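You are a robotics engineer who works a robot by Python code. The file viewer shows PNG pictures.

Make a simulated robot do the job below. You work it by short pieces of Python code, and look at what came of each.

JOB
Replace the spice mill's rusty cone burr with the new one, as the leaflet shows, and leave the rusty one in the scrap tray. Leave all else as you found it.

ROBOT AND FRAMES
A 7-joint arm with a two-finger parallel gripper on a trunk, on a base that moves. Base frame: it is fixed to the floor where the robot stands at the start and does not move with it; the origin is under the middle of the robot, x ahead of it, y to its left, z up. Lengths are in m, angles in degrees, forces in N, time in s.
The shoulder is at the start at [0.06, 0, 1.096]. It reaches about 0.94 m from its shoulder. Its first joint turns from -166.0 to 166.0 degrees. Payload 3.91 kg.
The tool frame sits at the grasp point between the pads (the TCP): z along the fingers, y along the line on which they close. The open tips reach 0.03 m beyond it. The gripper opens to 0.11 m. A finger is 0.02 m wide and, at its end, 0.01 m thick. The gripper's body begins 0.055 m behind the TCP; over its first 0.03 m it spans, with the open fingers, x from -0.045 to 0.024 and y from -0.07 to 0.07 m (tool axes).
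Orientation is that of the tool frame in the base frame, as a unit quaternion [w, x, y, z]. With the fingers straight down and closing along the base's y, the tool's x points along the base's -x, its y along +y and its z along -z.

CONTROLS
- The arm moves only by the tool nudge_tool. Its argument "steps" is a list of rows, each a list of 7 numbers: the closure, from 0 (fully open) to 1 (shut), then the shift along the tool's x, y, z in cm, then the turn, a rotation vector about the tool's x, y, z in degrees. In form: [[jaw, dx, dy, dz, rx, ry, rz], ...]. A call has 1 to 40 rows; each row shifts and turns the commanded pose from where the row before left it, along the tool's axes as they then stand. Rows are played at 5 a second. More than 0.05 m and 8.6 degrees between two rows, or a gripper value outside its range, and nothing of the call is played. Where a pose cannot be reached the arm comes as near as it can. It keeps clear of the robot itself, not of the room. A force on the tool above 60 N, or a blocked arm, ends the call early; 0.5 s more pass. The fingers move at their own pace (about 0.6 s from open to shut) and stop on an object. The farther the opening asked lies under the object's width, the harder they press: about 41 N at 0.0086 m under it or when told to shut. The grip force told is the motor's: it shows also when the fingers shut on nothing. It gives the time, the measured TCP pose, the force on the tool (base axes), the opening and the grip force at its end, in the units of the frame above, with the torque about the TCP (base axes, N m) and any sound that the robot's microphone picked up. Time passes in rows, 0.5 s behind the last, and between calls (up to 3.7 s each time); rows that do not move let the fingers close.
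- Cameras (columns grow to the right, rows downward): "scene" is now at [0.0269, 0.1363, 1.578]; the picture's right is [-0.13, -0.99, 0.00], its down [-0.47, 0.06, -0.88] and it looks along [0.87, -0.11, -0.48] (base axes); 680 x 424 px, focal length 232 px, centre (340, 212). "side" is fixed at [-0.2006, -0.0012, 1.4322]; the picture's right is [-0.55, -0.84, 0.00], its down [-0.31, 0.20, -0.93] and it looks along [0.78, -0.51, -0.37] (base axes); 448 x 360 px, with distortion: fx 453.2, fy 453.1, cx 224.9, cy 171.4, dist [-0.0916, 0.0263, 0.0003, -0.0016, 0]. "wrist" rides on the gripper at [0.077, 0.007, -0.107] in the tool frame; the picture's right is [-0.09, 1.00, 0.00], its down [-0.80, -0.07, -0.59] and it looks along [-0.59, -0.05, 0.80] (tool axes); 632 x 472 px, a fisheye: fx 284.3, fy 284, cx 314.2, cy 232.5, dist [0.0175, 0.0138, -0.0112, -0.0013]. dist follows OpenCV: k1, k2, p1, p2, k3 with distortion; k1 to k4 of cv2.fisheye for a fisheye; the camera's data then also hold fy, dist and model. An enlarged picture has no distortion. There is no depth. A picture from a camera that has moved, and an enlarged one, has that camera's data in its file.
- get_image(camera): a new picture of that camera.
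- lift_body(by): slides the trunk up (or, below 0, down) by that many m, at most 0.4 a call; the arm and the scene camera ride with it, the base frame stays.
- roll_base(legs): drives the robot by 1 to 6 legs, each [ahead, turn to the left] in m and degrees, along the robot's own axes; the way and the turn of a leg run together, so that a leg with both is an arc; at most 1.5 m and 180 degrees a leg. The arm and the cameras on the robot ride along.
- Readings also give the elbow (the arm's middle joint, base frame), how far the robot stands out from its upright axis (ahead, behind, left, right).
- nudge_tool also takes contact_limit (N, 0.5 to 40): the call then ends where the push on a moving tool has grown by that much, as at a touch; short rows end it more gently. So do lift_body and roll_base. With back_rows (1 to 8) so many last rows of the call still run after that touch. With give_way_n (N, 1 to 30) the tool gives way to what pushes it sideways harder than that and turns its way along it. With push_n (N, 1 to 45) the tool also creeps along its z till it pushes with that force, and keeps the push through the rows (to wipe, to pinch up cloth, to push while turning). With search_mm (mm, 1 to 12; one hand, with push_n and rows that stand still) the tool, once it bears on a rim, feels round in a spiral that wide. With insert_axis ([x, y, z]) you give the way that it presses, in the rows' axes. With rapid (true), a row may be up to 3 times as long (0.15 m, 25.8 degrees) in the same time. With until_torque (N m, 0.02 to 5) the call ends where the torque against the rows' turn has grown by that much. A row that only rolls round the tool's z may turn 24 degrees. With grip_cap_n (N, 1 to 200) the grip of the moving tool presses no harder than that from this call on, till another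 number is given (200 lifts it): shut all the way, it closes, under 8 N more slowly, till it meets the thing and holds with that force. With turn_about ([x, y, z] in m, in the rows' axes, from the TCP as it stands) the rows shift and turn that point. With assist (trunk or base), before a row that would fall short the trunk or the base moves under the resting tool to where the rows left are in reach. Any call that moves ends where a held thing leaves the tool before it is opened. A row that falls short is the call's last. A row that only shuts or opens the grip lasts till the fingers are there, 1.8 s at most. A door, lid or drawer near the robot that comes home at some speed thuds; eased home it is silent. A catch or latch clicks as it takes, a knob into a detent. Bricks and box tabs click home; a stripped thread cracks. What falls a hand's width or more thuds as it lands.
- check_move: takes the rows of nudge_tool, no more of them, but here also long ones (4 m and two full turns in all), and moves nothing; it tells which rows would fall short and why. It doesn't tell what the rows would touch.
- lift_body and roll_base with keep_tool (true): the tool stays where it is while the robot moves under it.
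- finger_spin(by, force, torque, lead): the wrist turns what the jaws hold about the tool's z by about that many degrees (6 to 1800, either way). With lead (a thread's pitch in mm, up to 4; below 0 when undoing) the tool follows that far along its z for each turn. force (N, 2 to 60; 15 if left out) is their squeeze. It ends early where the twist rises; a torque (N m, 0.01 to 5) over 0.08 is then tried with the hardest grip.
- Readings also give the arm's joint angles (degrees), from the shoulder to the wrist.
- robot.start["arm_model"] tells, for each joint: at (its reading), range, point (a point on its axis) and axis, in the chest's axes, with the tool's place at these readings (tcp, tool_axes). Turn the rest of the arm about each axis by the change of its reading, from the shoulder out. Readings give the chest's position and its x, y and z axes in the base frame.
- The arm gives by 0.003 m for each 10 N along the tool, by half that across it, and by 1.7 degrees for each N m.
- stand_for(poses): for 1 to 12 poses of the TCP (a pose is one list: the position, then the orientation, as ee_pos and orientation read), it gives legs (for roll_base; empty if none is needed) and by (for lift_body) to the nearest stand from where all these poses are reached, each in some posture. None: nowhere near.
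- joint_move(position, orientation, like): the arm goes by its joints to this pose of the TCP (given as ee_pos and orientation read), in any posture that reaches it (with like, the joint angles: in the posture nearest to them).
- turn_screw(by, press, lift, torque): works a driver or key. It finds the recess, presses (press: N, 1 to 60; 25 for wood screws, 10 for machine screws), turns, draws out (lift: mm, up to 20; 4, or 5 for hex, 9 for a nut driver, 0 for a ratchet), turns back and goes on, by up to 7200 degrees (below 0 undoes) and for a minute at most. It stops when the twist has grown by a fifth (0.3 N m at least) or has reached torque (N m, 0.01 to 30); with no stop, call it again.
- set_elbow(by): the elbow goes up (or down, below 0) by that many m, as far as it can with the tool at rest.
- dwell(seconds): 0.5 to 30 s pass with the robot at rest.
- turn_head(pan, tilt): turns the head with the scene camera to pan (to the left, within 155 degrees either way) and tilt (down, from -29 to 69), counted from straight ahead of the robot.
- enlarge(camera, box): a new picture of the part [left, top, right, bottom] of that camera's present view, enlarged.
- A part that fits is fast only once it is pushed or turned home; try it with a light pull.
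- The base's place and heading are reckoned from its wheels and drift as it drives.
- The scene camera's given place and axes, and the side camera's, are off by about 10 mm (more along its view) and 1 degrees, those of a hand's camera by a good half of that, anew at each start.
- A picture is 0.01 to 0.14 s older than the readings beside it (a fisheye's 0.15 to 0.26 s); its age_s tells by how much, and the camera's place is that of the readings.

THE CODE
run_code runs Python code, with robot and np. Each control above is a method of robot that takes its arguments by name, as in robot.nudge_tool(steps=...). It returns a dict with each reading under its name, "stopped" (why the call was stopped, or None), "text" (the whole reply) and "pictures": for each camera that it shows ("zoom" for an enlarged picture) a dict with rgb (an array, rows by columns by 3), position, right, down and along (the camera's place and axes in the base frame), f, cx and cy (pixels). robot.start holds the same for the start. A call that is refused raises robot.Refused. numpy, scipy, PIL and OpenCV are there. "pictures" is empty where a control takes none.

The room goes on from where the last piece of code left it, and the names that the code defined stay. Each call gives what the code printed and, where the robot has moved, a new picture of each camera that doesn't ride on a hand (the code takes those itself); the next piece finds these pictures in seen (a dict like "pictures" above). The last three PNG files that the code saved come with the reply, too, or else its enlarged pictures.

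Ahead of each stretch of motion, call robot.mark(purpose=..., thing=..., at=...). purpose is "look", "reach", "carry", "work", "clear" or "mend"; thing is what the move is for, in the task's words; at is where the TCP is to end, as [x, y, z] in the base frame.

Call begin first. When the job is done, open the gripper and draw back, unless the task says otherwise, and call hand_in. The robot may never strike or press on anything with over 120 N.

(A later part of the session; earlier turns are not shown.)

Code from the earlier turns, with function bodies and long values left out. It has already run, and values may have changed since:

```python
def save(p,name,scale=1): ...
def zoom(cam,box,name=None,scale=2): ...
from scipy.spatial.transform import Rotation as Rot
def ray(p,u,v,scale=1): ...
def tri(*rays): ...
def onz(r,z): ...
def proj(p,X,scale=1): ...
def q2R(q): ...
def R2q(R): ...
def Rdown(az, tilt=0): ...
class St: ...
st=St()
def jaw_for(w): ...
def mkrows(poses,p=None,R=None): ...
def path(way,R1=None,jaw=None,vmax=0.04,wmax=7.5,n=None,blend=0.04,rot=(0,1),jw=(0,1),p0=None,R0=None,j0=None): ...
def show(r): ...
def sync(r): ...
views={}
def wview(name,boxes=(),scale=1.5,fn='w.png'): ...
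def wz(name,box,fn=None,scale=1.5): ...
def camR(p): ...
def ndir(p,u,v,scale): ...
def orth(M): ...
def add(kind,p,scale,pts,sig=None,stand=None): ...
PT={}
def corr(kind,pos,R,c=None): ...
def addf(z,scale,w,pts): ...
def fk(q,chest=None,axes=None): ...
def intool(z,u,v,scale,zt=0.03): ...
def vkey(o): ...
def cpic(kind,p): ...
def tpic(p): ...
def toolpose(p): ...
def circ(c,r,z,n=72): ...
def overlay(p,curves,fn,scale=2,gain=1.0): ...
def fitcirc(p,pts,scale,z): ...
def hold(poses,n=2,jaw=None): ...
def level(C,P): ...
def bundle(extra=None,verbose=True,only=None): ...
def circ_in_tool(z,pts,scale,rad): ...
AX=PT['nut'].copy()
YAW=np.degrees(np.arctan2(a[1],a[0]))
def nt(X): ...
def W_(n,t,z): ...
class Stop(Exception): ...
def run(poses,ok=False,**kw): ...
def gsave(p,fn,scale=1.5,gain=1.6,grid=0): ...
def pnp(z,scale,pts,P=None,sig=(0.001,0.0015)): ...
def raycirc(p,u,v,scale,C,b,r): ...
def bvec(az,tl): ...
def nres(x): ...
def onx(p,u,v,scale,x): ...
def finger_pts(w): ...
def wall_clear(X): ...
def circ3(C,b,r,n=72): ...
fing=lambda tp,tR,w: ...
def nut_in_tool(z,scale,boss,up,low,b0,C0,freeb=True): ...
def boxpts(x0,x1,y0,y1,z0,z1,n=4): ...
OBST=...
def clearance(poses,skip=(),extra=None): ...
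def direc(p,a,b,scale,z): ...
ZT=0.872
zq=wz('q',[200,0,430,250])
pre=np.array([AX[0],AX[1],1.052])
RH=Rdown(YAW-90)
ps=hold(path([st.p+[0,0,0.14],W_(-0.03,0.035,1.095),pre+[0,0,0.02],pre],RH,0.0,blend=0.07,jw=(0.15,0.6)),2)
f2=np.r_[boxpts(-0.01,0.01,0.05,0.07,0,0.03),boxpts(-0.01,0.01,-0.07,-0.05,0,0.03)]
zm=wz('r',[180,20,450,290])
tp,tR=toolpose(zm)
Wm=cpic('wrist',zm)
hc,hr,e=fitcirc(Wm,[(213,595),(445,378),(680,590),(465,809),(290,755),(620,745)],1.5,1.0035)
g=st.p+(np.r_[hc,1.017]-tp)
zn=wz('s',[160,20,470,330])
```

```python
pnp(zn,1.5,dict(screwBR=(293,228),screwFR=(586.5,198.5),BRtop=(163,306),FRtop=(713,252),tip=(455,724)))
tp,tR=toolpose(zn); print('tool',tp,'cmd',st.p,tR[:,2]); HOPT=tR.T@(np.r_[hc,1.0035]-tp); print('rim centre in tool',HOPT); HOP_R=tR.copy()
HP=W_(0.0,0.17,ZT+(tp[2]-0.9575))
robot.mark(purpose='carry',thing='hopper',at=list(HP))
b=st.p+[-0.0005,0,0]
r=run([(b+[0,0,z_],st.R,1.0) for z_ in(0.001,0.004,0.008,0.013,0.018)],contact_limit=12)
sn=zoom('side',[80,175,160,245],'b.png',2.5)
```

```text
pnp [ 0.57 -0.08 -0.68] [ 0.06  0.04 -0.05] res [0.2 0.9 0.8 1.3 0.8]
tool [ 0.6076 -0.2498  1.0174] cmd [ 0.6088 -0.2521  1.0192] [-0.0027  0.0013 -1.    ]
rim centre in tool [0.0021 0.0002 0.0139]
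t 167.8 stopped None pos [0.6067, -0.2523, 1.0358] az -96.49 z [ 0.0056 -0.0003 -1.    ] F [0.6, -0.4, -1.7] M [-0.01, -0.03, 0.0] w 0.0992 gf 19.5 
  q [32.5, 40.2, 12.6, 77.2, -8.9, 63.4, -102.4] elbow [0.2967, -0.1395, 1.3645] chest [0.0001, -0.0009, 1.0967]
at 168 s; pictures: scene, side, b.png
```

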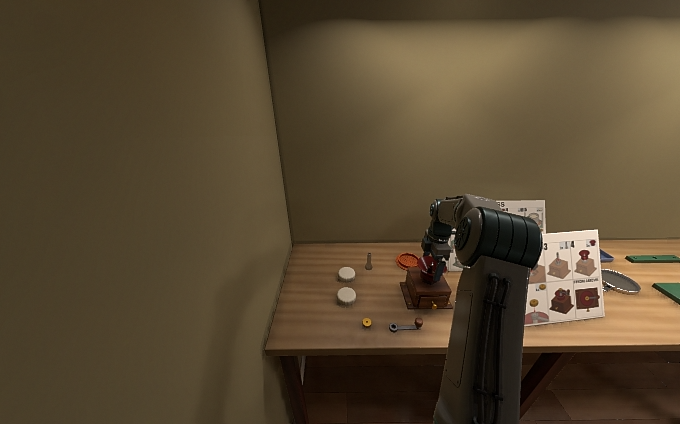

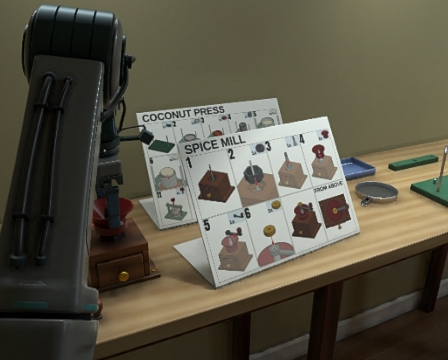

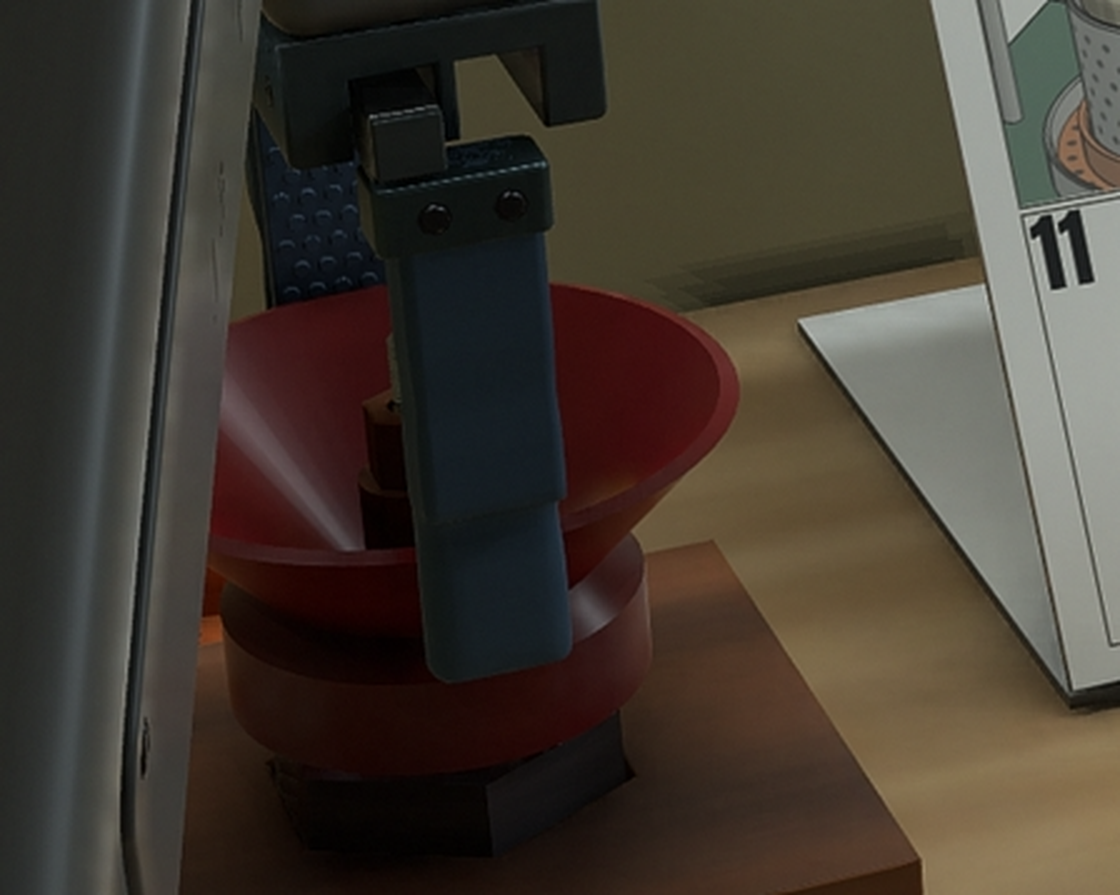

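```python
b=st.p.copy()
ps=path([np.r_[b[:2],1.138],np.r_[HP[:2],1.11],HP+[0,0,0.008]],blend=0.028,vmax=0.03)
a=np.linspace(0,2*np.pi,24); hop=np.r_[np.c_[0.051*np.cos(a),0.051*np.sin(a),np.full(24,0.014)],np.c_[0.033*np.cos(a),0.033*np.sin(a),np.full(24,0.060)]]
print(len(ps),[np.round(nt(p[0]),3) for p in ps[:8]],clearance(ps[6:],skip=['knob','hopper'],extra=hop),clearance(ps,skip=['knob','hopper']))
r=run(ps)
r=run([(st.p+[0,0,-0.002*(i+1)],st.R,1.0) for i in range(8)],contact_limit=2.5,ok=True)
print(HP)
wview('t',fn='w.png')
```

```text
18 [array([0.001, 0.   , 1.042]), array([0.001, 0.   , 1.056]), array([0.001, 0.   , 1.079]), array([0.001, 0.   , 1.108]), array([0.001, 0.01 , 1.132]), array([0.001, 0.038, 1.132]), array([0.001, 0.066, 1.127]), array([0.001, 0.093, 1.123])] {'spindle': (0.032, 0), 'table': (0.01, 11)} {'leaf': (0.043, 0)}
t 171.7 stopped None pos [0.6258, -0.0833, 0.9391] az -96.32 z [ 0.0002  0.0028 -1.    ] F [0.4, 0.0, -1.2] M [0.01, 0.0, 0.01] w 0.0992 gf 19.9 
  q [17.3, 43.6, 13.2, 88.9, -11.9, 49.0, -83.4] elbow [0.3386, -0.0803, 1.3431] chest [0.0001, -0.0008, 1.0968]
["joints allow a turn about the tool's z of: [300.0, -120.0]", "stopped in row 7: the force on the tool changed by as much as was asked; the commanded pose now lies on the row's line, as far along as the tool got"]
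t 173.5 stopped stopped in row 7: the force on the tool changed by as much as was asked; the commanded pose now lies on the row's line, as far along as the tool got pos [0.6254, -0.0807, 0.9306] az -96.32 z [ 0.0002  0.0028 -1.    ] F [-0.3, 0.2, -1.1] M [0.01, -0.02, 0.01] w 0.0992 gf 19.7 
  q [17.1, 44.3, 13.1, 89.3, -12.2, 47.9, -83.0] elbow [0.3415, -0.0771, 1.3434] chest [0.0001, -0.0008, 1.0967]
[ 0.626  -0.0831  0.9319]
at 174 s; pictures: scene, side, w.png
```

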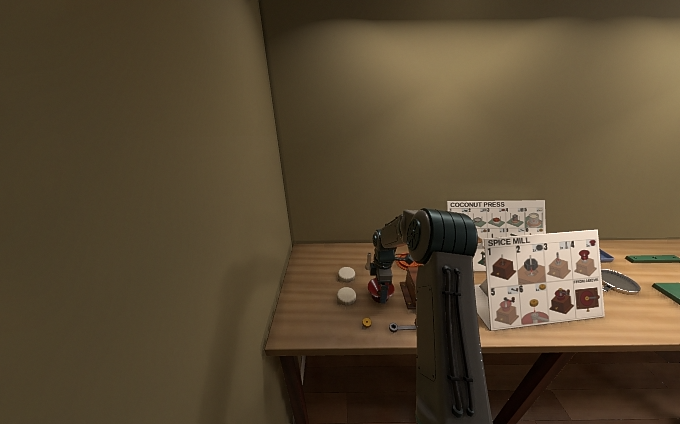

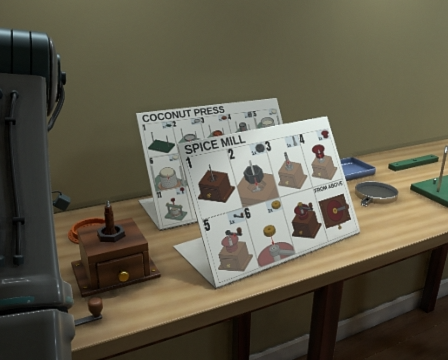

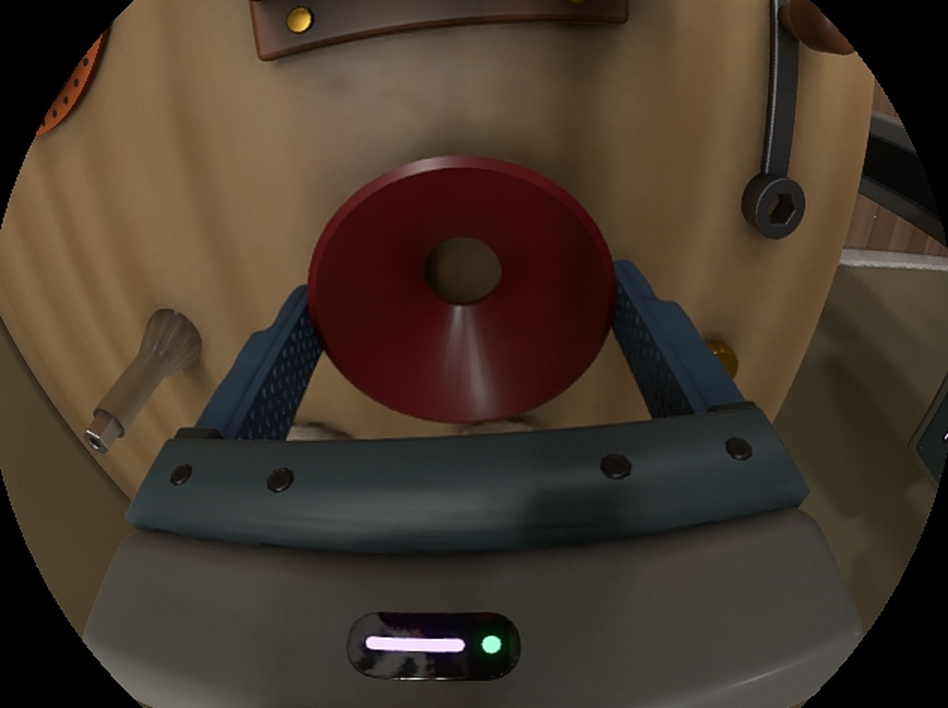

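```python
pb=cpic('wrist',views['b2']['pic']); pg=cpic('wrist',views['g2']['pic'])
for n,p,uv in[('can',pb,(82,288)),('cab',pb,(115,343)),('cab2',pb,(175,437)),('can',pg,(826,332)),('cab',pg,(865,290))]:
    print(n,nt(onz(ray(p,*uv,1.5),0.0)))
ps_=cpic('wrist',ps0:=robot.start['pictures']['wrist'])
for n,uv in[('legL',(678,195)),('legM',(368,178)),('legR',(116,207))]: print(n,nt(onz(ray(ps_,*uv,1.5),0.0)))
pd=cpic('wrist',views['d']['pic'])
for n,uv in[('chest',(825,498)),('chest',(812,465)),('chest',(880,262))]: print(n,[np.round(onz(ray(pd,*uv,1.5),z_),3) for z_ in(0.8,0.88,0.93)])
# reach test: tray seen from the planned stand, put into the present robot frame
def rel(n,t,z,stand):
    h=np.radians(stand[2]); d=np.array([n-stand[0],t-stand[1]]); return np.array([np.cos(h)*d[0]+np.sin(h)*d[1],-np.sin(h)*d[0]+np.cos(h)*d[1],z])
stand=(-0.526,-0.606,-88)
T_=rel(0.225,-0.838,0.946,stand); azr=np.degrees(np.arctan2(T_[1],T_[0]-0.06)); print(T_,azr)
C_=np.array([0.40,0.24,1.15])
test=[(np.array([0.6,-0.1,1.1]),Rdown(200,14),0),(np.array([0.6,-0.25,1.02]),Rdown(165,28),0),(np.array([0.6,-0.25,1.12]),Rdown(165,28),0),(C_,Rdown(215,28),0),(T_+[0,-0.1,0.1],Rdown(azr+180,28),0),(T_,Rdown(azr+180,28),0)]
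print(robot.check_move(steps=mkrows(test))['text'])
```

```text
can [-1.6845 -0.3393  0.    ]
cab [-1.653  -0.6321  0.    ]
cab2 [-1.6477 -1.2351  0.    ]
can [-1.6854 -0.3548  0.    ]
cab [-1.6541 -0.6118  0.    ]
legL [-0.1368  0.5085  0.    ]
legM [-0.1353 -0.4784  0.    ]
legR [-0.1299 -1.5049  0.    ]
chest [array([-0.058,  0.517,  0.8  ]), array([0.085, 0.332, 0.88 ]), array([0.174, 0.216, 0.93 ])]
chest [array([0.065, 0.341, 0.8  ]), array([0.181, 0.195, 0.88 ]), array([0.253, 0.103, 0.93 ])]
chest [array([ 0.101, -0.088,  0.8  ]), array([ 0.209, -0.14 ,  0.88 ]), array([ 0.277, -0.173,  0.93 ])]
[0.2581 0.7424 0.946 ] 75.06262893548899
every row is in reach
at 174 s; pictures: scene, side
```

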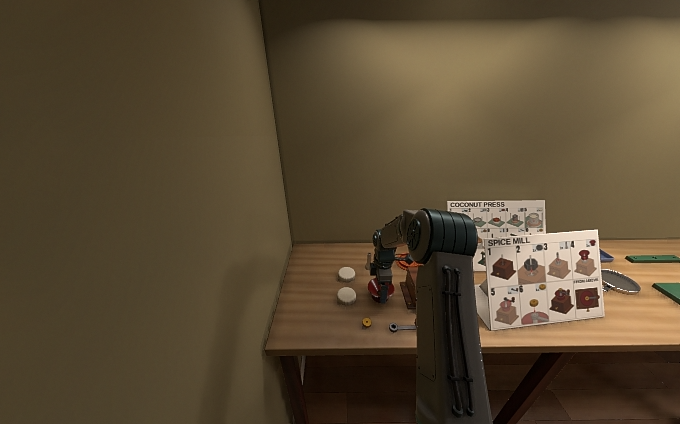

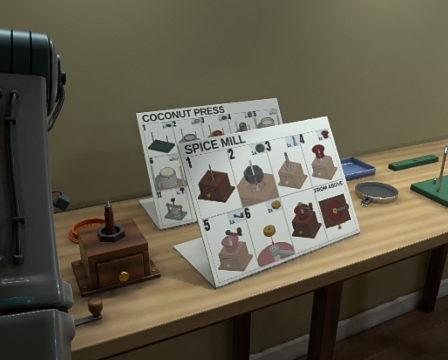

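```python
robot.mark(purpose='clear',thing='hopper',at=list(st.p+[0,0,0.05]))
r=run([(st.p,st.R,0.0)]*2)
RB=Rdown(165,28); GB=np.array([AX[0],AX[1],0.999])-RB[:,2]*0.018
ps=hold(path([st.p+[0,0,0.13],GB-RB[:,2]*0.095,GB-RB[:,2]*0.032],RB,jaw_for(0.04),blend=0.06,rot=(0.17,0.85),jw=(0.25,0.7)),2)
OBST['hopper']=('cyl',(0.0,0.17,0.0505,0.918)); OBST['ring']=('cyl',(0,0,0.03,0.97)); OBST.pop('knob',None)
print(len(ps),clearance(ps),robot.check_move(steps=mkrows(ps))['text'],[np.round(nt(p[0]),3) for p in ps[:5]])
robot.mark(purpose='reach',thing='rusty cone burr',at=list(GB))
r=run(ps)
wview('u',fn='w.png'); zm=wz('u',[180,40,450,300]); gsave(zm,'a.png',1.5,1.5)
```

```text
t 174.3 stopped None pos [0.6255, -0.0807, 0.9302] az -96.32 z [ 0.0002  0.0028 -1.    ] F [-0.9, 0.3, -1.3] M [0.02, 0.06, -0.03] w 0.1099 gf 0.1 
  q [17.0, 44.4, 13.1, 89.2, -12.2, 47.9, -83.0] elbow [0.3422, -0.0783, 1.3449] chest [-0.0, -0.0008, 1.0968]
25 {} every row is in reach [array([-0.001,  0.172,  0.933]), array([-0.001,  0.172,  0.941]), array([-0.001,  0.172,  0.955]), array([-0.001,  0.172,  0.971]), array([-0.001,  0.172,  0.987])]
t 179.4 stopped None pos [0.5831, -0.2472, 1.0416] az 164.71 z [ 0.4549 -0.1236 -0.8819] F [-0.1, -0.2, 0.0] M [0.01, -0.01, 0.02] w 0.0402 gf 0.0 
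  q [26.3, 25.2, -1.4, 106.0, 17.1, 22.1, -26.5] elbow [0.2336, -0.0885, 1.424] chest [-0.0001, -0.0008, 1.0968]
at 179 s; pictures: scene, side, w.png, a.png
```

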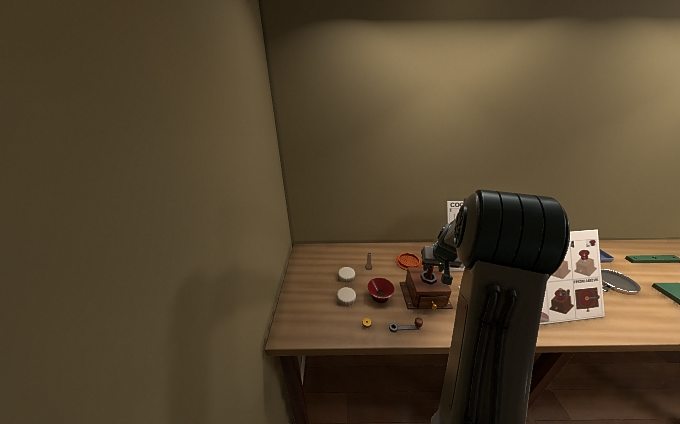

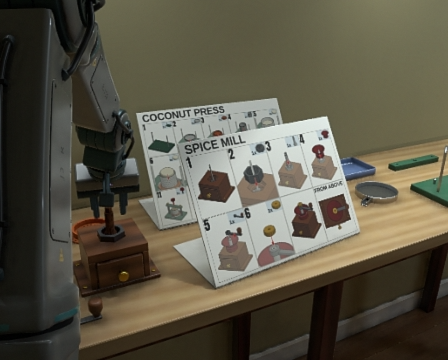

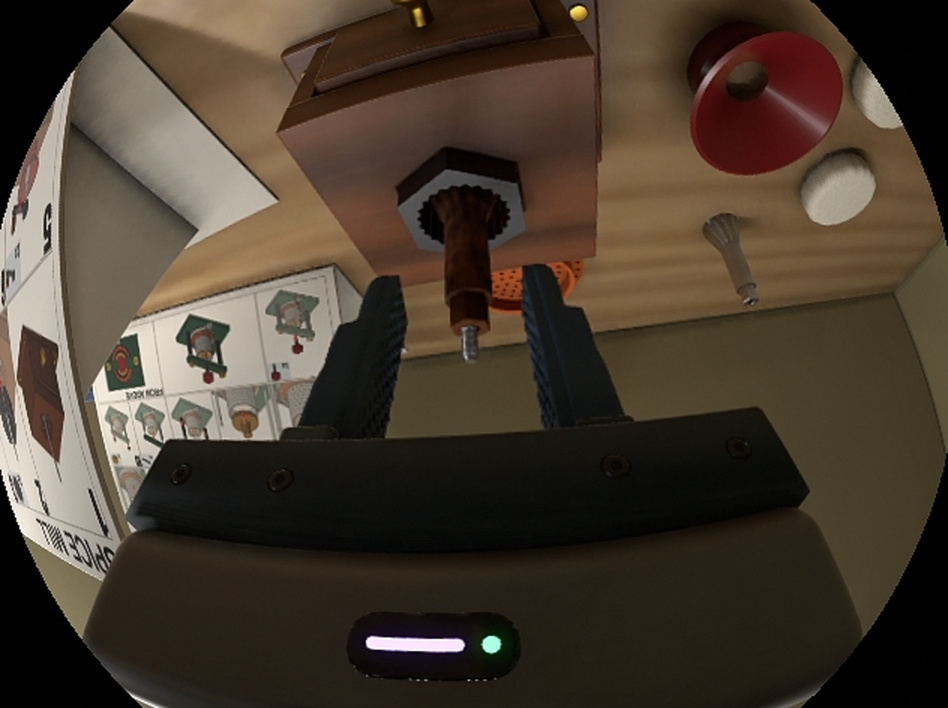

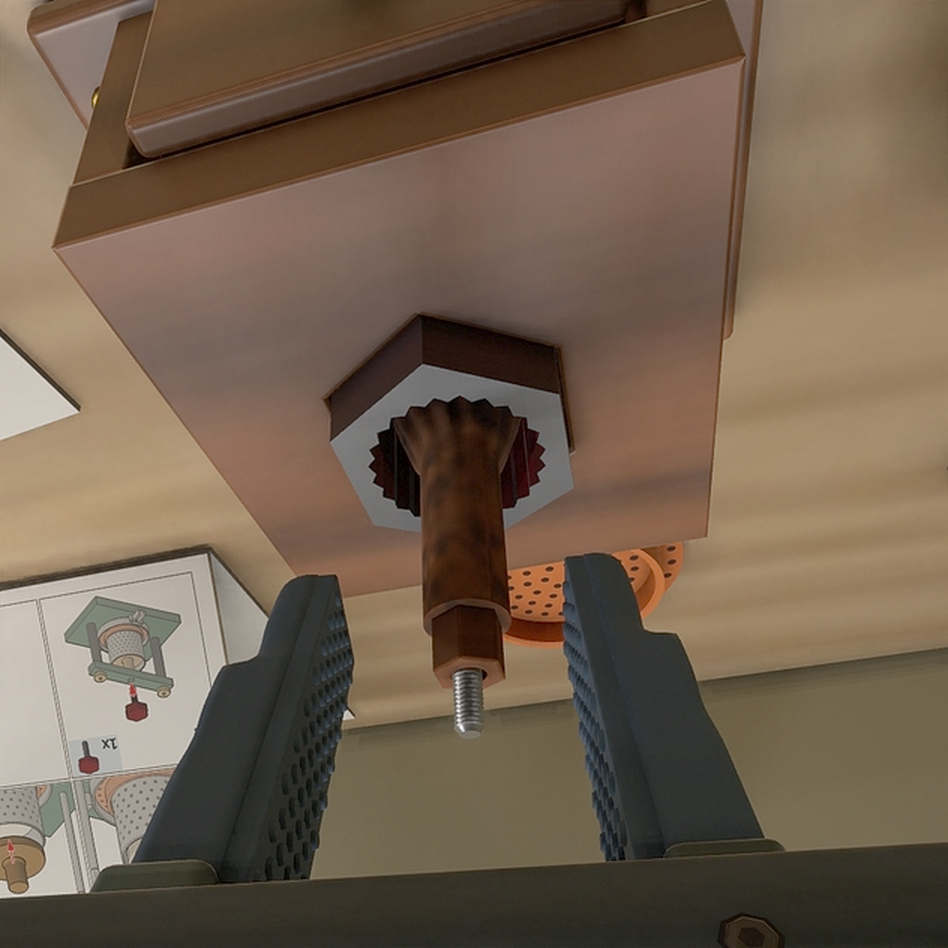

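```python
pnp(zm,1.5,dict(FRtop=(53,248),FLtop=(745,58),BLtop=(707,537),tip=(469,734)))
tp,tR=toolpose(zm); Wm=cpic('wrist',zm); print('tool',tp,'cmd',st.p,np.degrees(Rot.from_matrix(RB.T@tR).as_rotvec()))
for zz in(0.966,0.9675,0.969):
    hx=np.array([onz(ray(Wm,u,v,1.5),zz) for u,v in[(422,364),(559,393),(574,487),(373,524),(330,441)]]); d=hx-AX; print(zz,np.hypot(d[:,0],d[:,1]),np.degrees(np.arctan2(d[:,1],d[:,0]))%60)
g=st.p+(GB-tp)
r=run(path([g-RB[:,2]*0.02,g],jaw=jaw_for(0.03),vmax=0.012,blend=0.008))
r=run(hold([(st.p,st.R,1.0)],3),grip_cap_n=35)
wview('v',fn=None); zn=wz('v',[180,40,450,300]); gsave(zn,'a.png',1.5,1.5)
```

```text
pnp [ 0.49 -0.2   1.26] [ 0.   -0.02 -0.08] res [0.2 0.7 1.  1.2]
tool [ 0.584  -0.2472  1.0413] cmd [ 0.5844 -0.2459  1.0431] [ 0.1316 -0.2012  0.1431]
0.966 [0.0258 0.0273 0.0312 0.0327 0.0288] [55.7903 47.9693 46.7597 58.3744  0.7461]
0.9675 [0.027  0.028  0.0302 0.0312 0.0288] [54.9895 50.5816 49.4666 56.3763 57.666 ]
0.969 [0.0283 0.0287 0.0293 0.0297 0.0289] [54.2588 53.0719 52.3514 54.1788 54.5978]
t 180.6 stopped None pos [0.5979, -0.2499, 1.0154] az 164.71 z [ 0.4549 -0.1236 -0.8819] F [0.9, 0.5, -0.7] M [0.01, 0.02, 0.0] w 0.0308 gf 0.1 
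  q [26.2, 29.2, -0.7, 104.2, 17.5, 19.8, -26.7] elbow [0.2543, -0.0952, 1.4133] chest [-0.0, -0.0008, 1.0968]
t 182.0 stopped None pos [0.598, -0.2499, 1.0152] az 164.71 z [ 0.4549 -0.1236 -0.8819] F [0.1, 0.0, 0.9] M [-0.02, 0.05, 0.0] w 0.0169 gf 34.8 
  q [26.2, 29.2, -0.7, 104.2, 17.5, 19.8, -26.7] elbow [0.2567, -0.097, 1.4095] chest [-0.0001, -0.0008, 1.0968]
at 182 s; pictures: scene, side, a.png
```

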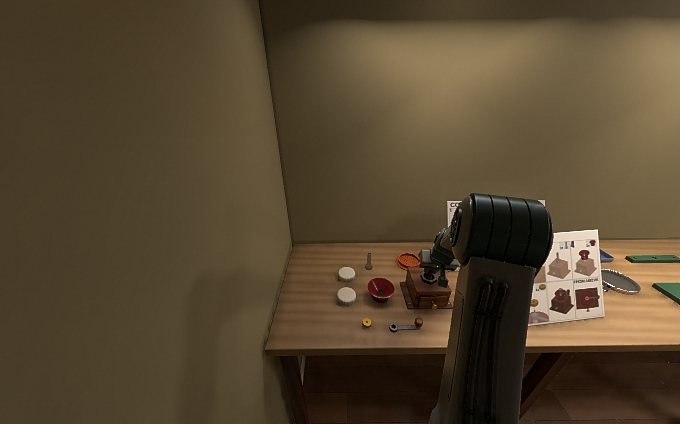

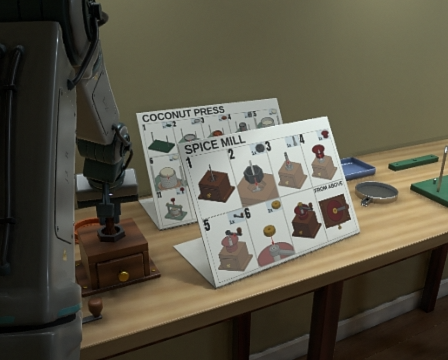

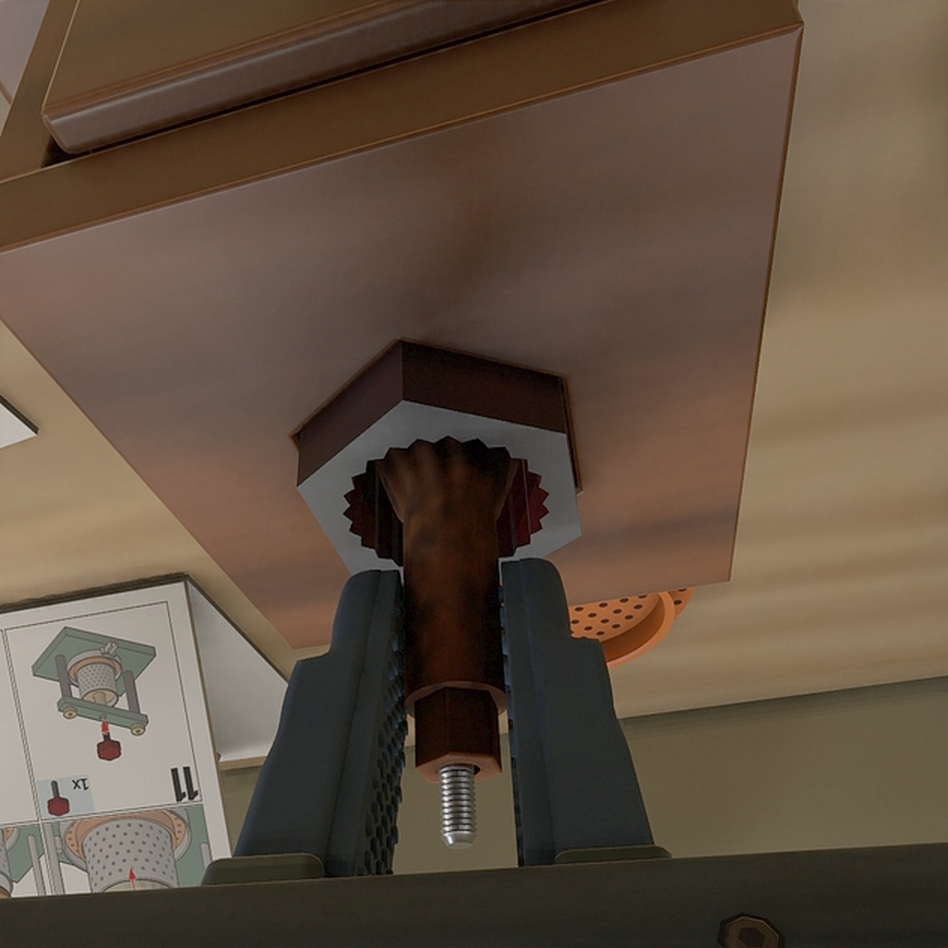

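```python
robot.mark(purpose='carry',thing='rusty cone burr',at=list(st.p+[0,0,0.105]))
r=run(path([st.p+[0,0,0.106]],n=10),contact_limit=14)
wview('w',fn='w.png'); zn=wz('w',[180,20,450,300]); gsave(zn,'a.png',1.5,1.5)
sn=zoom('side',[75,170,155,250],'b.png',2.5)
```

```text
t 186.8 stopped None pos [0.5976, -0.2509, 1.122] az 164.71 z [ 0.4549 -0.1236 -0.8819] F [-0.2, -0.1, -1.1] M [0.0, -0.01, 0.01] w 0.0169 gf 34.7 
  q [23.0, 21.3, -4.9, 97.3, 13.2, 34.6, -21.0] elbow [0.2185, -0.0681, 1.435] chest [0.0001, -0.0009, 1.0967]
at 187 s; pictures: scene, side, w.png, a.png, b.png
```

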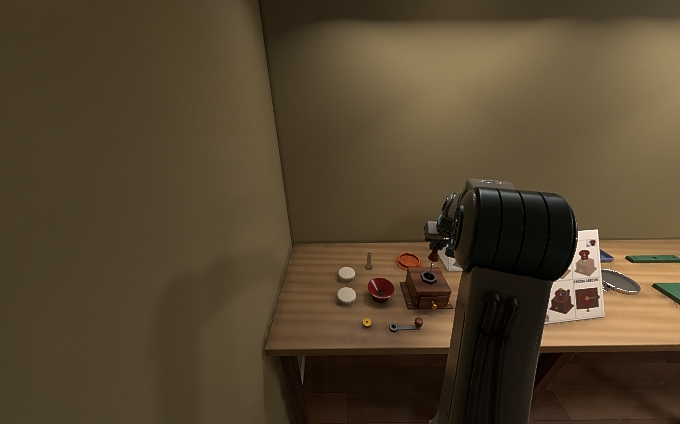

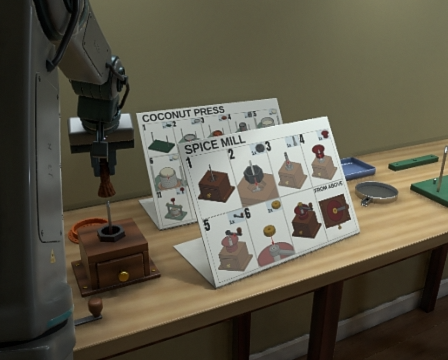

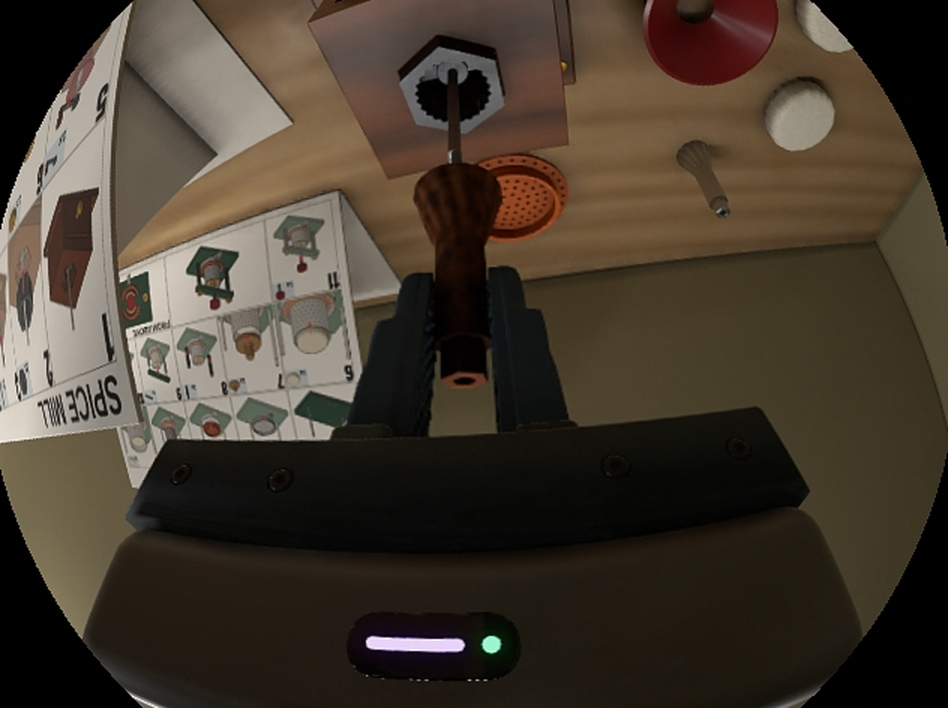

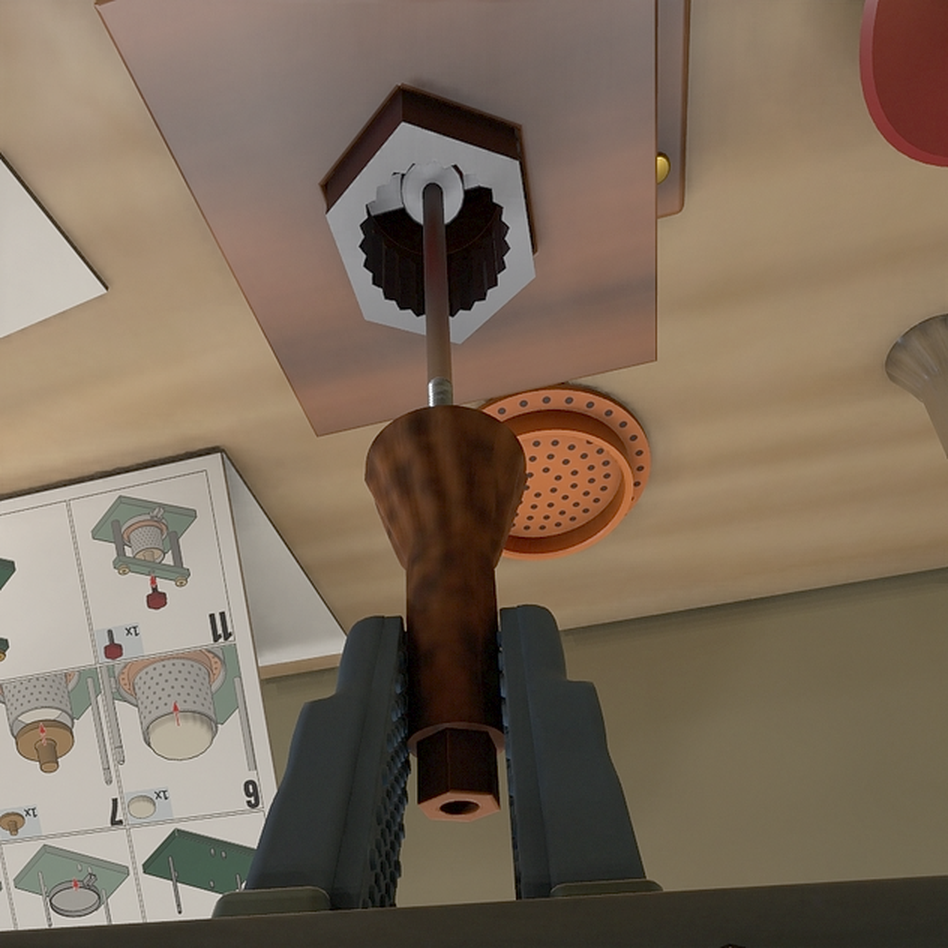

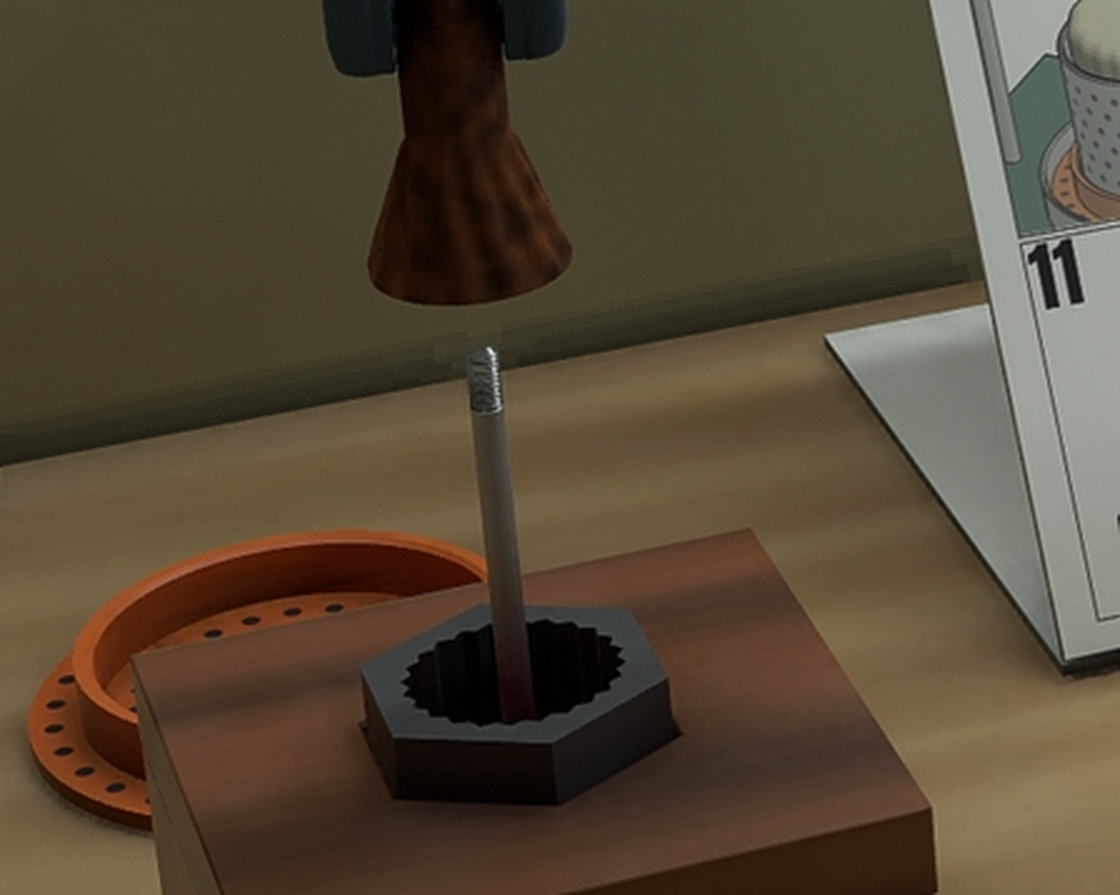

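```python
AX0=AX.copy(); YAW0=YAW; PT0={k:v.copy() for k,v in PT.items()}
ps=path([[0.46,0.10,1.15]],Rdown(194,28))
print(len(ps),clearance(ps),robot.check_move(steps=mkrows(ps))['text'])
TRAY=W_(0.235,-0.835,0.945)
robot.mark(purpose='carry',thing='rusty cone burr (to the scrap tray)',at=list(TRAY))
r=run(ps)
r=robot.roll_base(legs=[[0.12,-94.4],[0.72,0]]); print(r['text']); sync(r)
```

```text
13 {} every row is in reach
t 189.9 stopped None pos [0.4594, 0.0998, 1.1486] az -166.13 z [ 0.4591  0.1124 -0.8812] F [-0.5, 0.6, -1.8] M [0.02, 0.01, 0.02] w 0.0169 gf 35.0 
  q [0.8, -6.4, 13.9, 127.6, 3.5, 30.5, -3.0] elbow [0.0534, 0.0112, 1.4777] chest [-0.0, -0.0007, 1.0968]
t: 197.7
ee_pos: [0.0923, -1.2765, 1.1472]
orientation: [0.186, 0.624, 0.743, -0.156]
contact_force: [0.1, -0.3, -1.1]
moment: [0.03, 0.05, 0.02]
gripper_width: 0.0169
gripper_force: 34.1
joint angles: [0.8, -6.3, 13.9, 127.6, 3.4, 30.4, -2.9]
elbow: [0.0282, -0.8631, 1.4777]
trunk travel left (down, up): [-0.542, 0.068]
robot x, y, heading: [0.0258, -0.8086, -94.0]
stands out: [0.487, 0.252, 0.258, 0.258]
chest position: [0.0228, -0.8099, 1.0963]
chest axes: [[-0.0674, -0.9977, -0.0014], [0.9977, -0.0674, -0.0001], [0.0, -0.0014, 1.0]]
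head pan, tilt: [-7.5, 28.5]
at 198 s; pictures: scene, side
```

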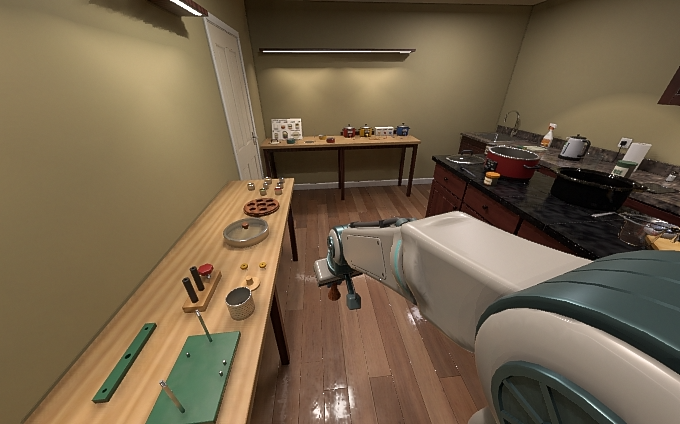

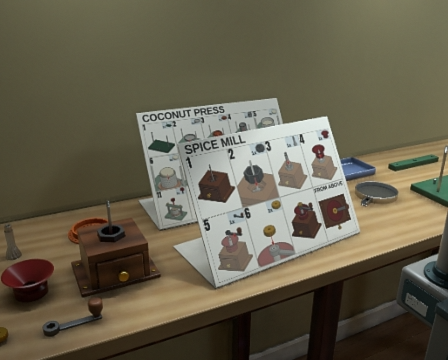

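```python
zoom('scene',[150,160,330,330],'a.png',1.5)
zoom('scene',[255,105,430,160],'b.png',1.5)
robot.mark(purpose='look',thing='scrap tray',at=list(st.p))
r=robot.turn_head(pan=75,tilt=42); sync(r)
hp=robot.get_image(camera='scene')['pictures']['scene']
zt_=zoom('scene',[270,150,430,260],'c.png',1.5)
```

```text
at 200 s; pictures: scene, side, a.png, b.png, c.png
```

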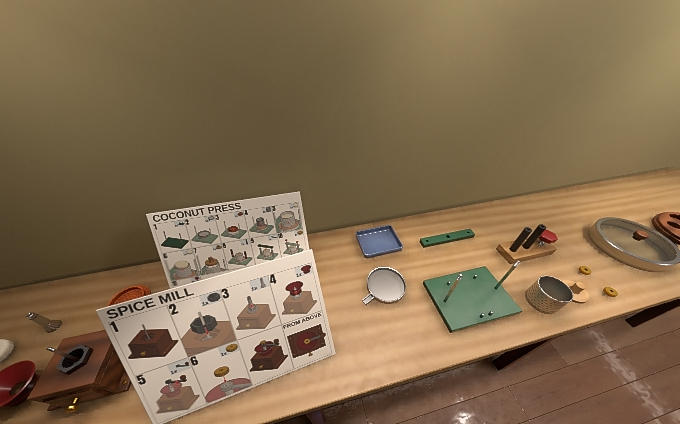

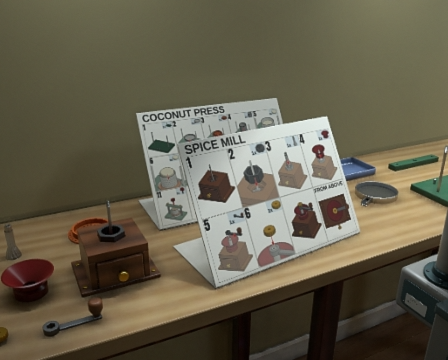

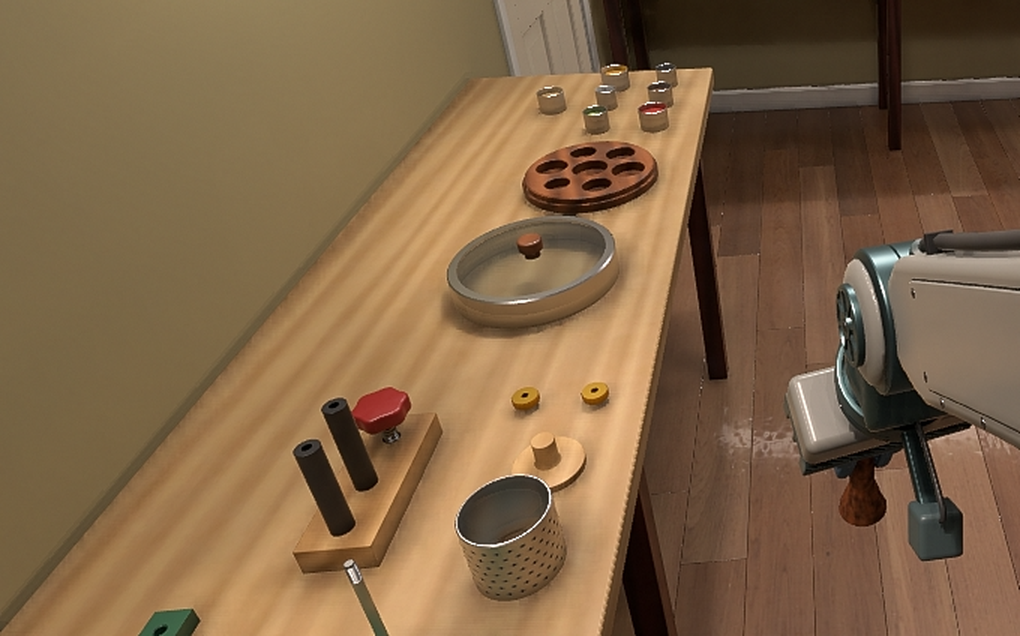

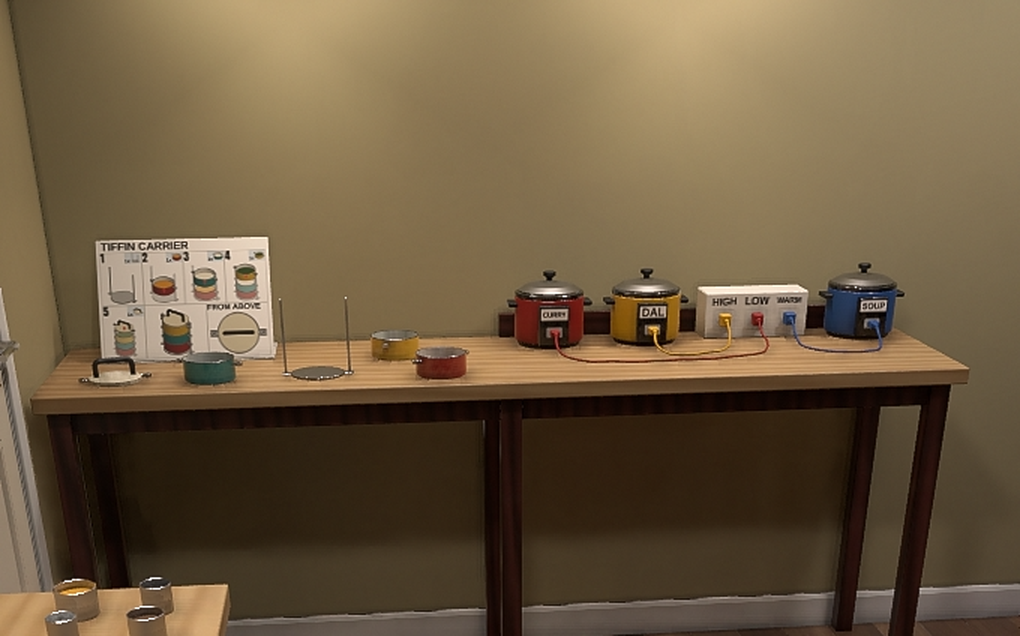

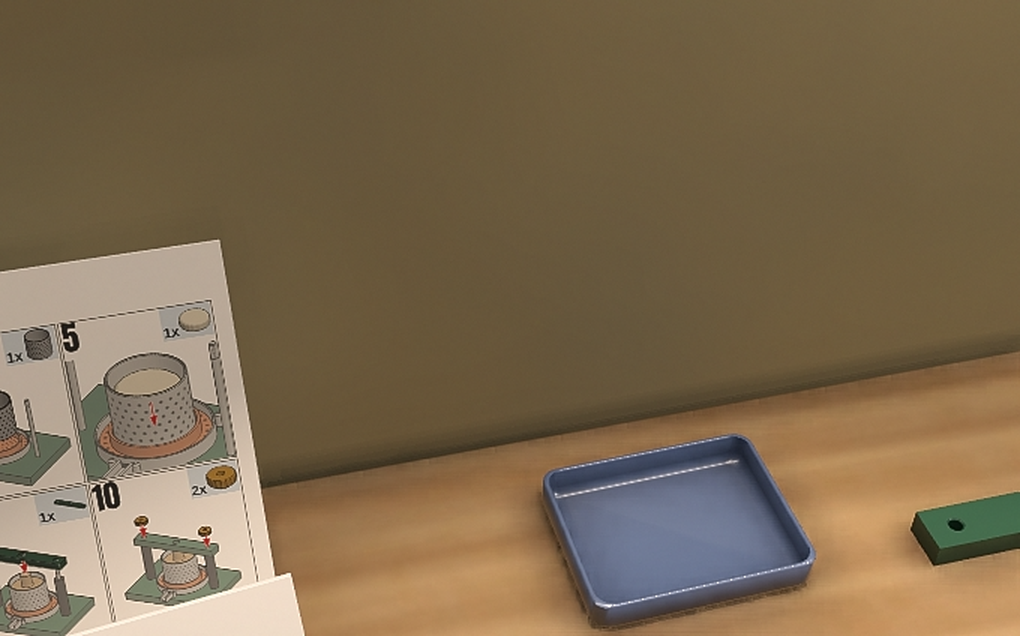

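```python
Zc=cpic('scene',zt_); Hc=cpic('scene',hp)
cs=np.array([onz(ray(Zc,u,v,1.5),0.890) for u,v in[(541,472),(745,432),(818,557),(594,611)]]); print(cs,[nt(c) for c in cs]); TC_=cs.mean(0); print('tray centre',TC_,nt(TC_))
for n,uv,z_ in[('rod1 base',(446,301),0.885),('rod2 base',(495,288),0.885),('leafTR',(311,248),1.134),('leafFR',(335,354),0.872),('pan',(386,283),0.885),('cocoTR',(299,192),1.137)]:
    print(n,nt(onz(ray(Hc,*uv),z_)))
o,d=ray(Hc,519,261); B=onz(ray(Hc,495,288),0.885); s=((B-o)[:2]@d[:2])/(d[:2]@d[:2]); print('rod top',o+s*d)
print('robot',nt([0.0258,-0.8086,0]),'tool',nt(st.p))
OBST['rods']=('box',(-0.12,0.06,-1.15,-0.92,0,1.06)); OBST['pan']=('cyl',(0.05,-0.81,0.055,0.892))
sh=np.array([0.0228-0.004,-0.8099-0.06]); azt=np.degrees(np.arctan2(TC_[1]-sh[1],TC_[0]-sh[0])); RT=Rdown(azt+180,28); print(azt)
BOT=ZT+0.003; TP=np.r_[TC_[:2],BOT+(0.999-0.9476)]-RT[:,2]*0.018; TP[:2]+=W_(-0.008,0,0)[:2]-AX[:2]
ps=hold(path([np.r_[W_(-0.08,-0.92,0)[:2],1.20],TP+[-0.02,0,0.09],TP+[0,0,0.022]],RT,blend=0.12,rot=(0,0.75)),1)
burr=np.array([RB.T@np.array([dx,dy,-0.0514])+[0,0,0.018] for dx in(-0.016,0.016) for dy in(-0.016,0.016)])
print(TP,len(ps),clearance(ps),clearance(ps,extra=burr),robot.check_move(steps=mkrows(ps+[(TP,RT,1.0)]))['text'])
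```

```text
[[ 0.841  -1.0159  0.89  ]
 [ 0.8302 -1.1643  0.89  ]
 [ 0.7151 -1.1562  0.89  ]
 [ 0.722  -1.0049  0.89  ]] [array([ 0.3176, -0.7331,  0.89  ]), array([ 0.3234, -0.8818,  0.89  ]), array([ 0.2082, -0.8866,  0.89  ]), array([ 0.1981, -0.7354,  0.89  ])]
tray centre [ 0.7771 -1.0854  0.89  ] [ 0.2618 -0.8092  0.89  ]
rod1 base [-0.0141 -0.93    0.885 ]
rod2 base [-0.0079 -1.1033  0.885 ]
leafTR [ 0.0727 -0.5535  1.134 ]
leafFR [-0.0798 -0.5741  0.872 ]
pan [ 0.082  -0.7739  0.885 ]
cocoTR [ 0.2916 -0.5429  1.137 ]
rod top [ 0.4745 -1.3482  1.0301]
robot [-0.5156 -0.6179  0.    ] tool [-0.3986 -1.073   1.1458]
-15.861733337051263
[ 0.761  -1.0822  0.9423] 24 {} {'table': (0.027, 22), 'rods': (0.023, 13)} every row is in reach
at 200 s; pictures: scene, side
```

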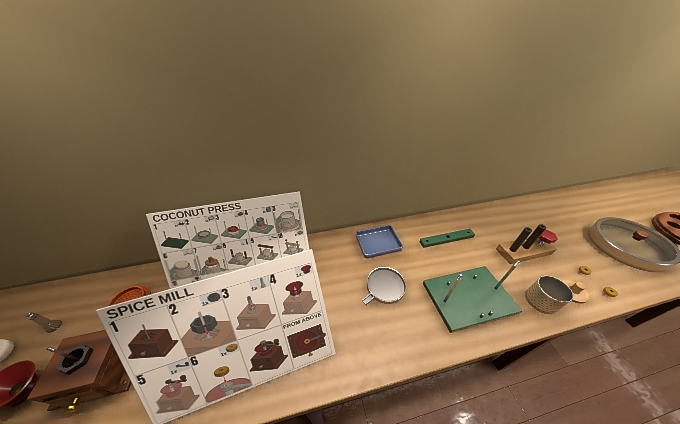

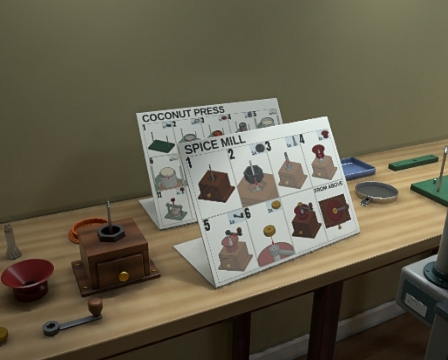

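```python
ps=hold(path([np.r_[W_(-0.08,-0.88,0)[:2],1.19],TP+[-0.02,0,0.09],TP+[0,0,0.022]],RT,blend=0.12,rot=(0,0.75)),1)
robot.mark(purpose='carry',thing='rusty cone burr (into the scrap tray)',at=list(TP))
r=run(ps)
wview('x',fn='w.png')
sn=zoom('side',[325,120,400,190],'b.png',2)
```

```text
t 205.3 stopped None pos [0.7601, -1.0829, 0.9676] az 164.20 z [ 0.4515 -0.1335 -0.8823] F [0.7, -0.5, -1.5] M [-0.03, 0.0, -0.02] w 0.0169 gf 34.2 
  q [-62.4, 62.3, 34.8, 57.4, -44.0, 42.1, 22.0] elbow [0.3299, -1.0316, 1.242] chest [0.0243, -0.8076, 1.0954]
at 205 s; pictures: scene, side, w.png, b.png
```

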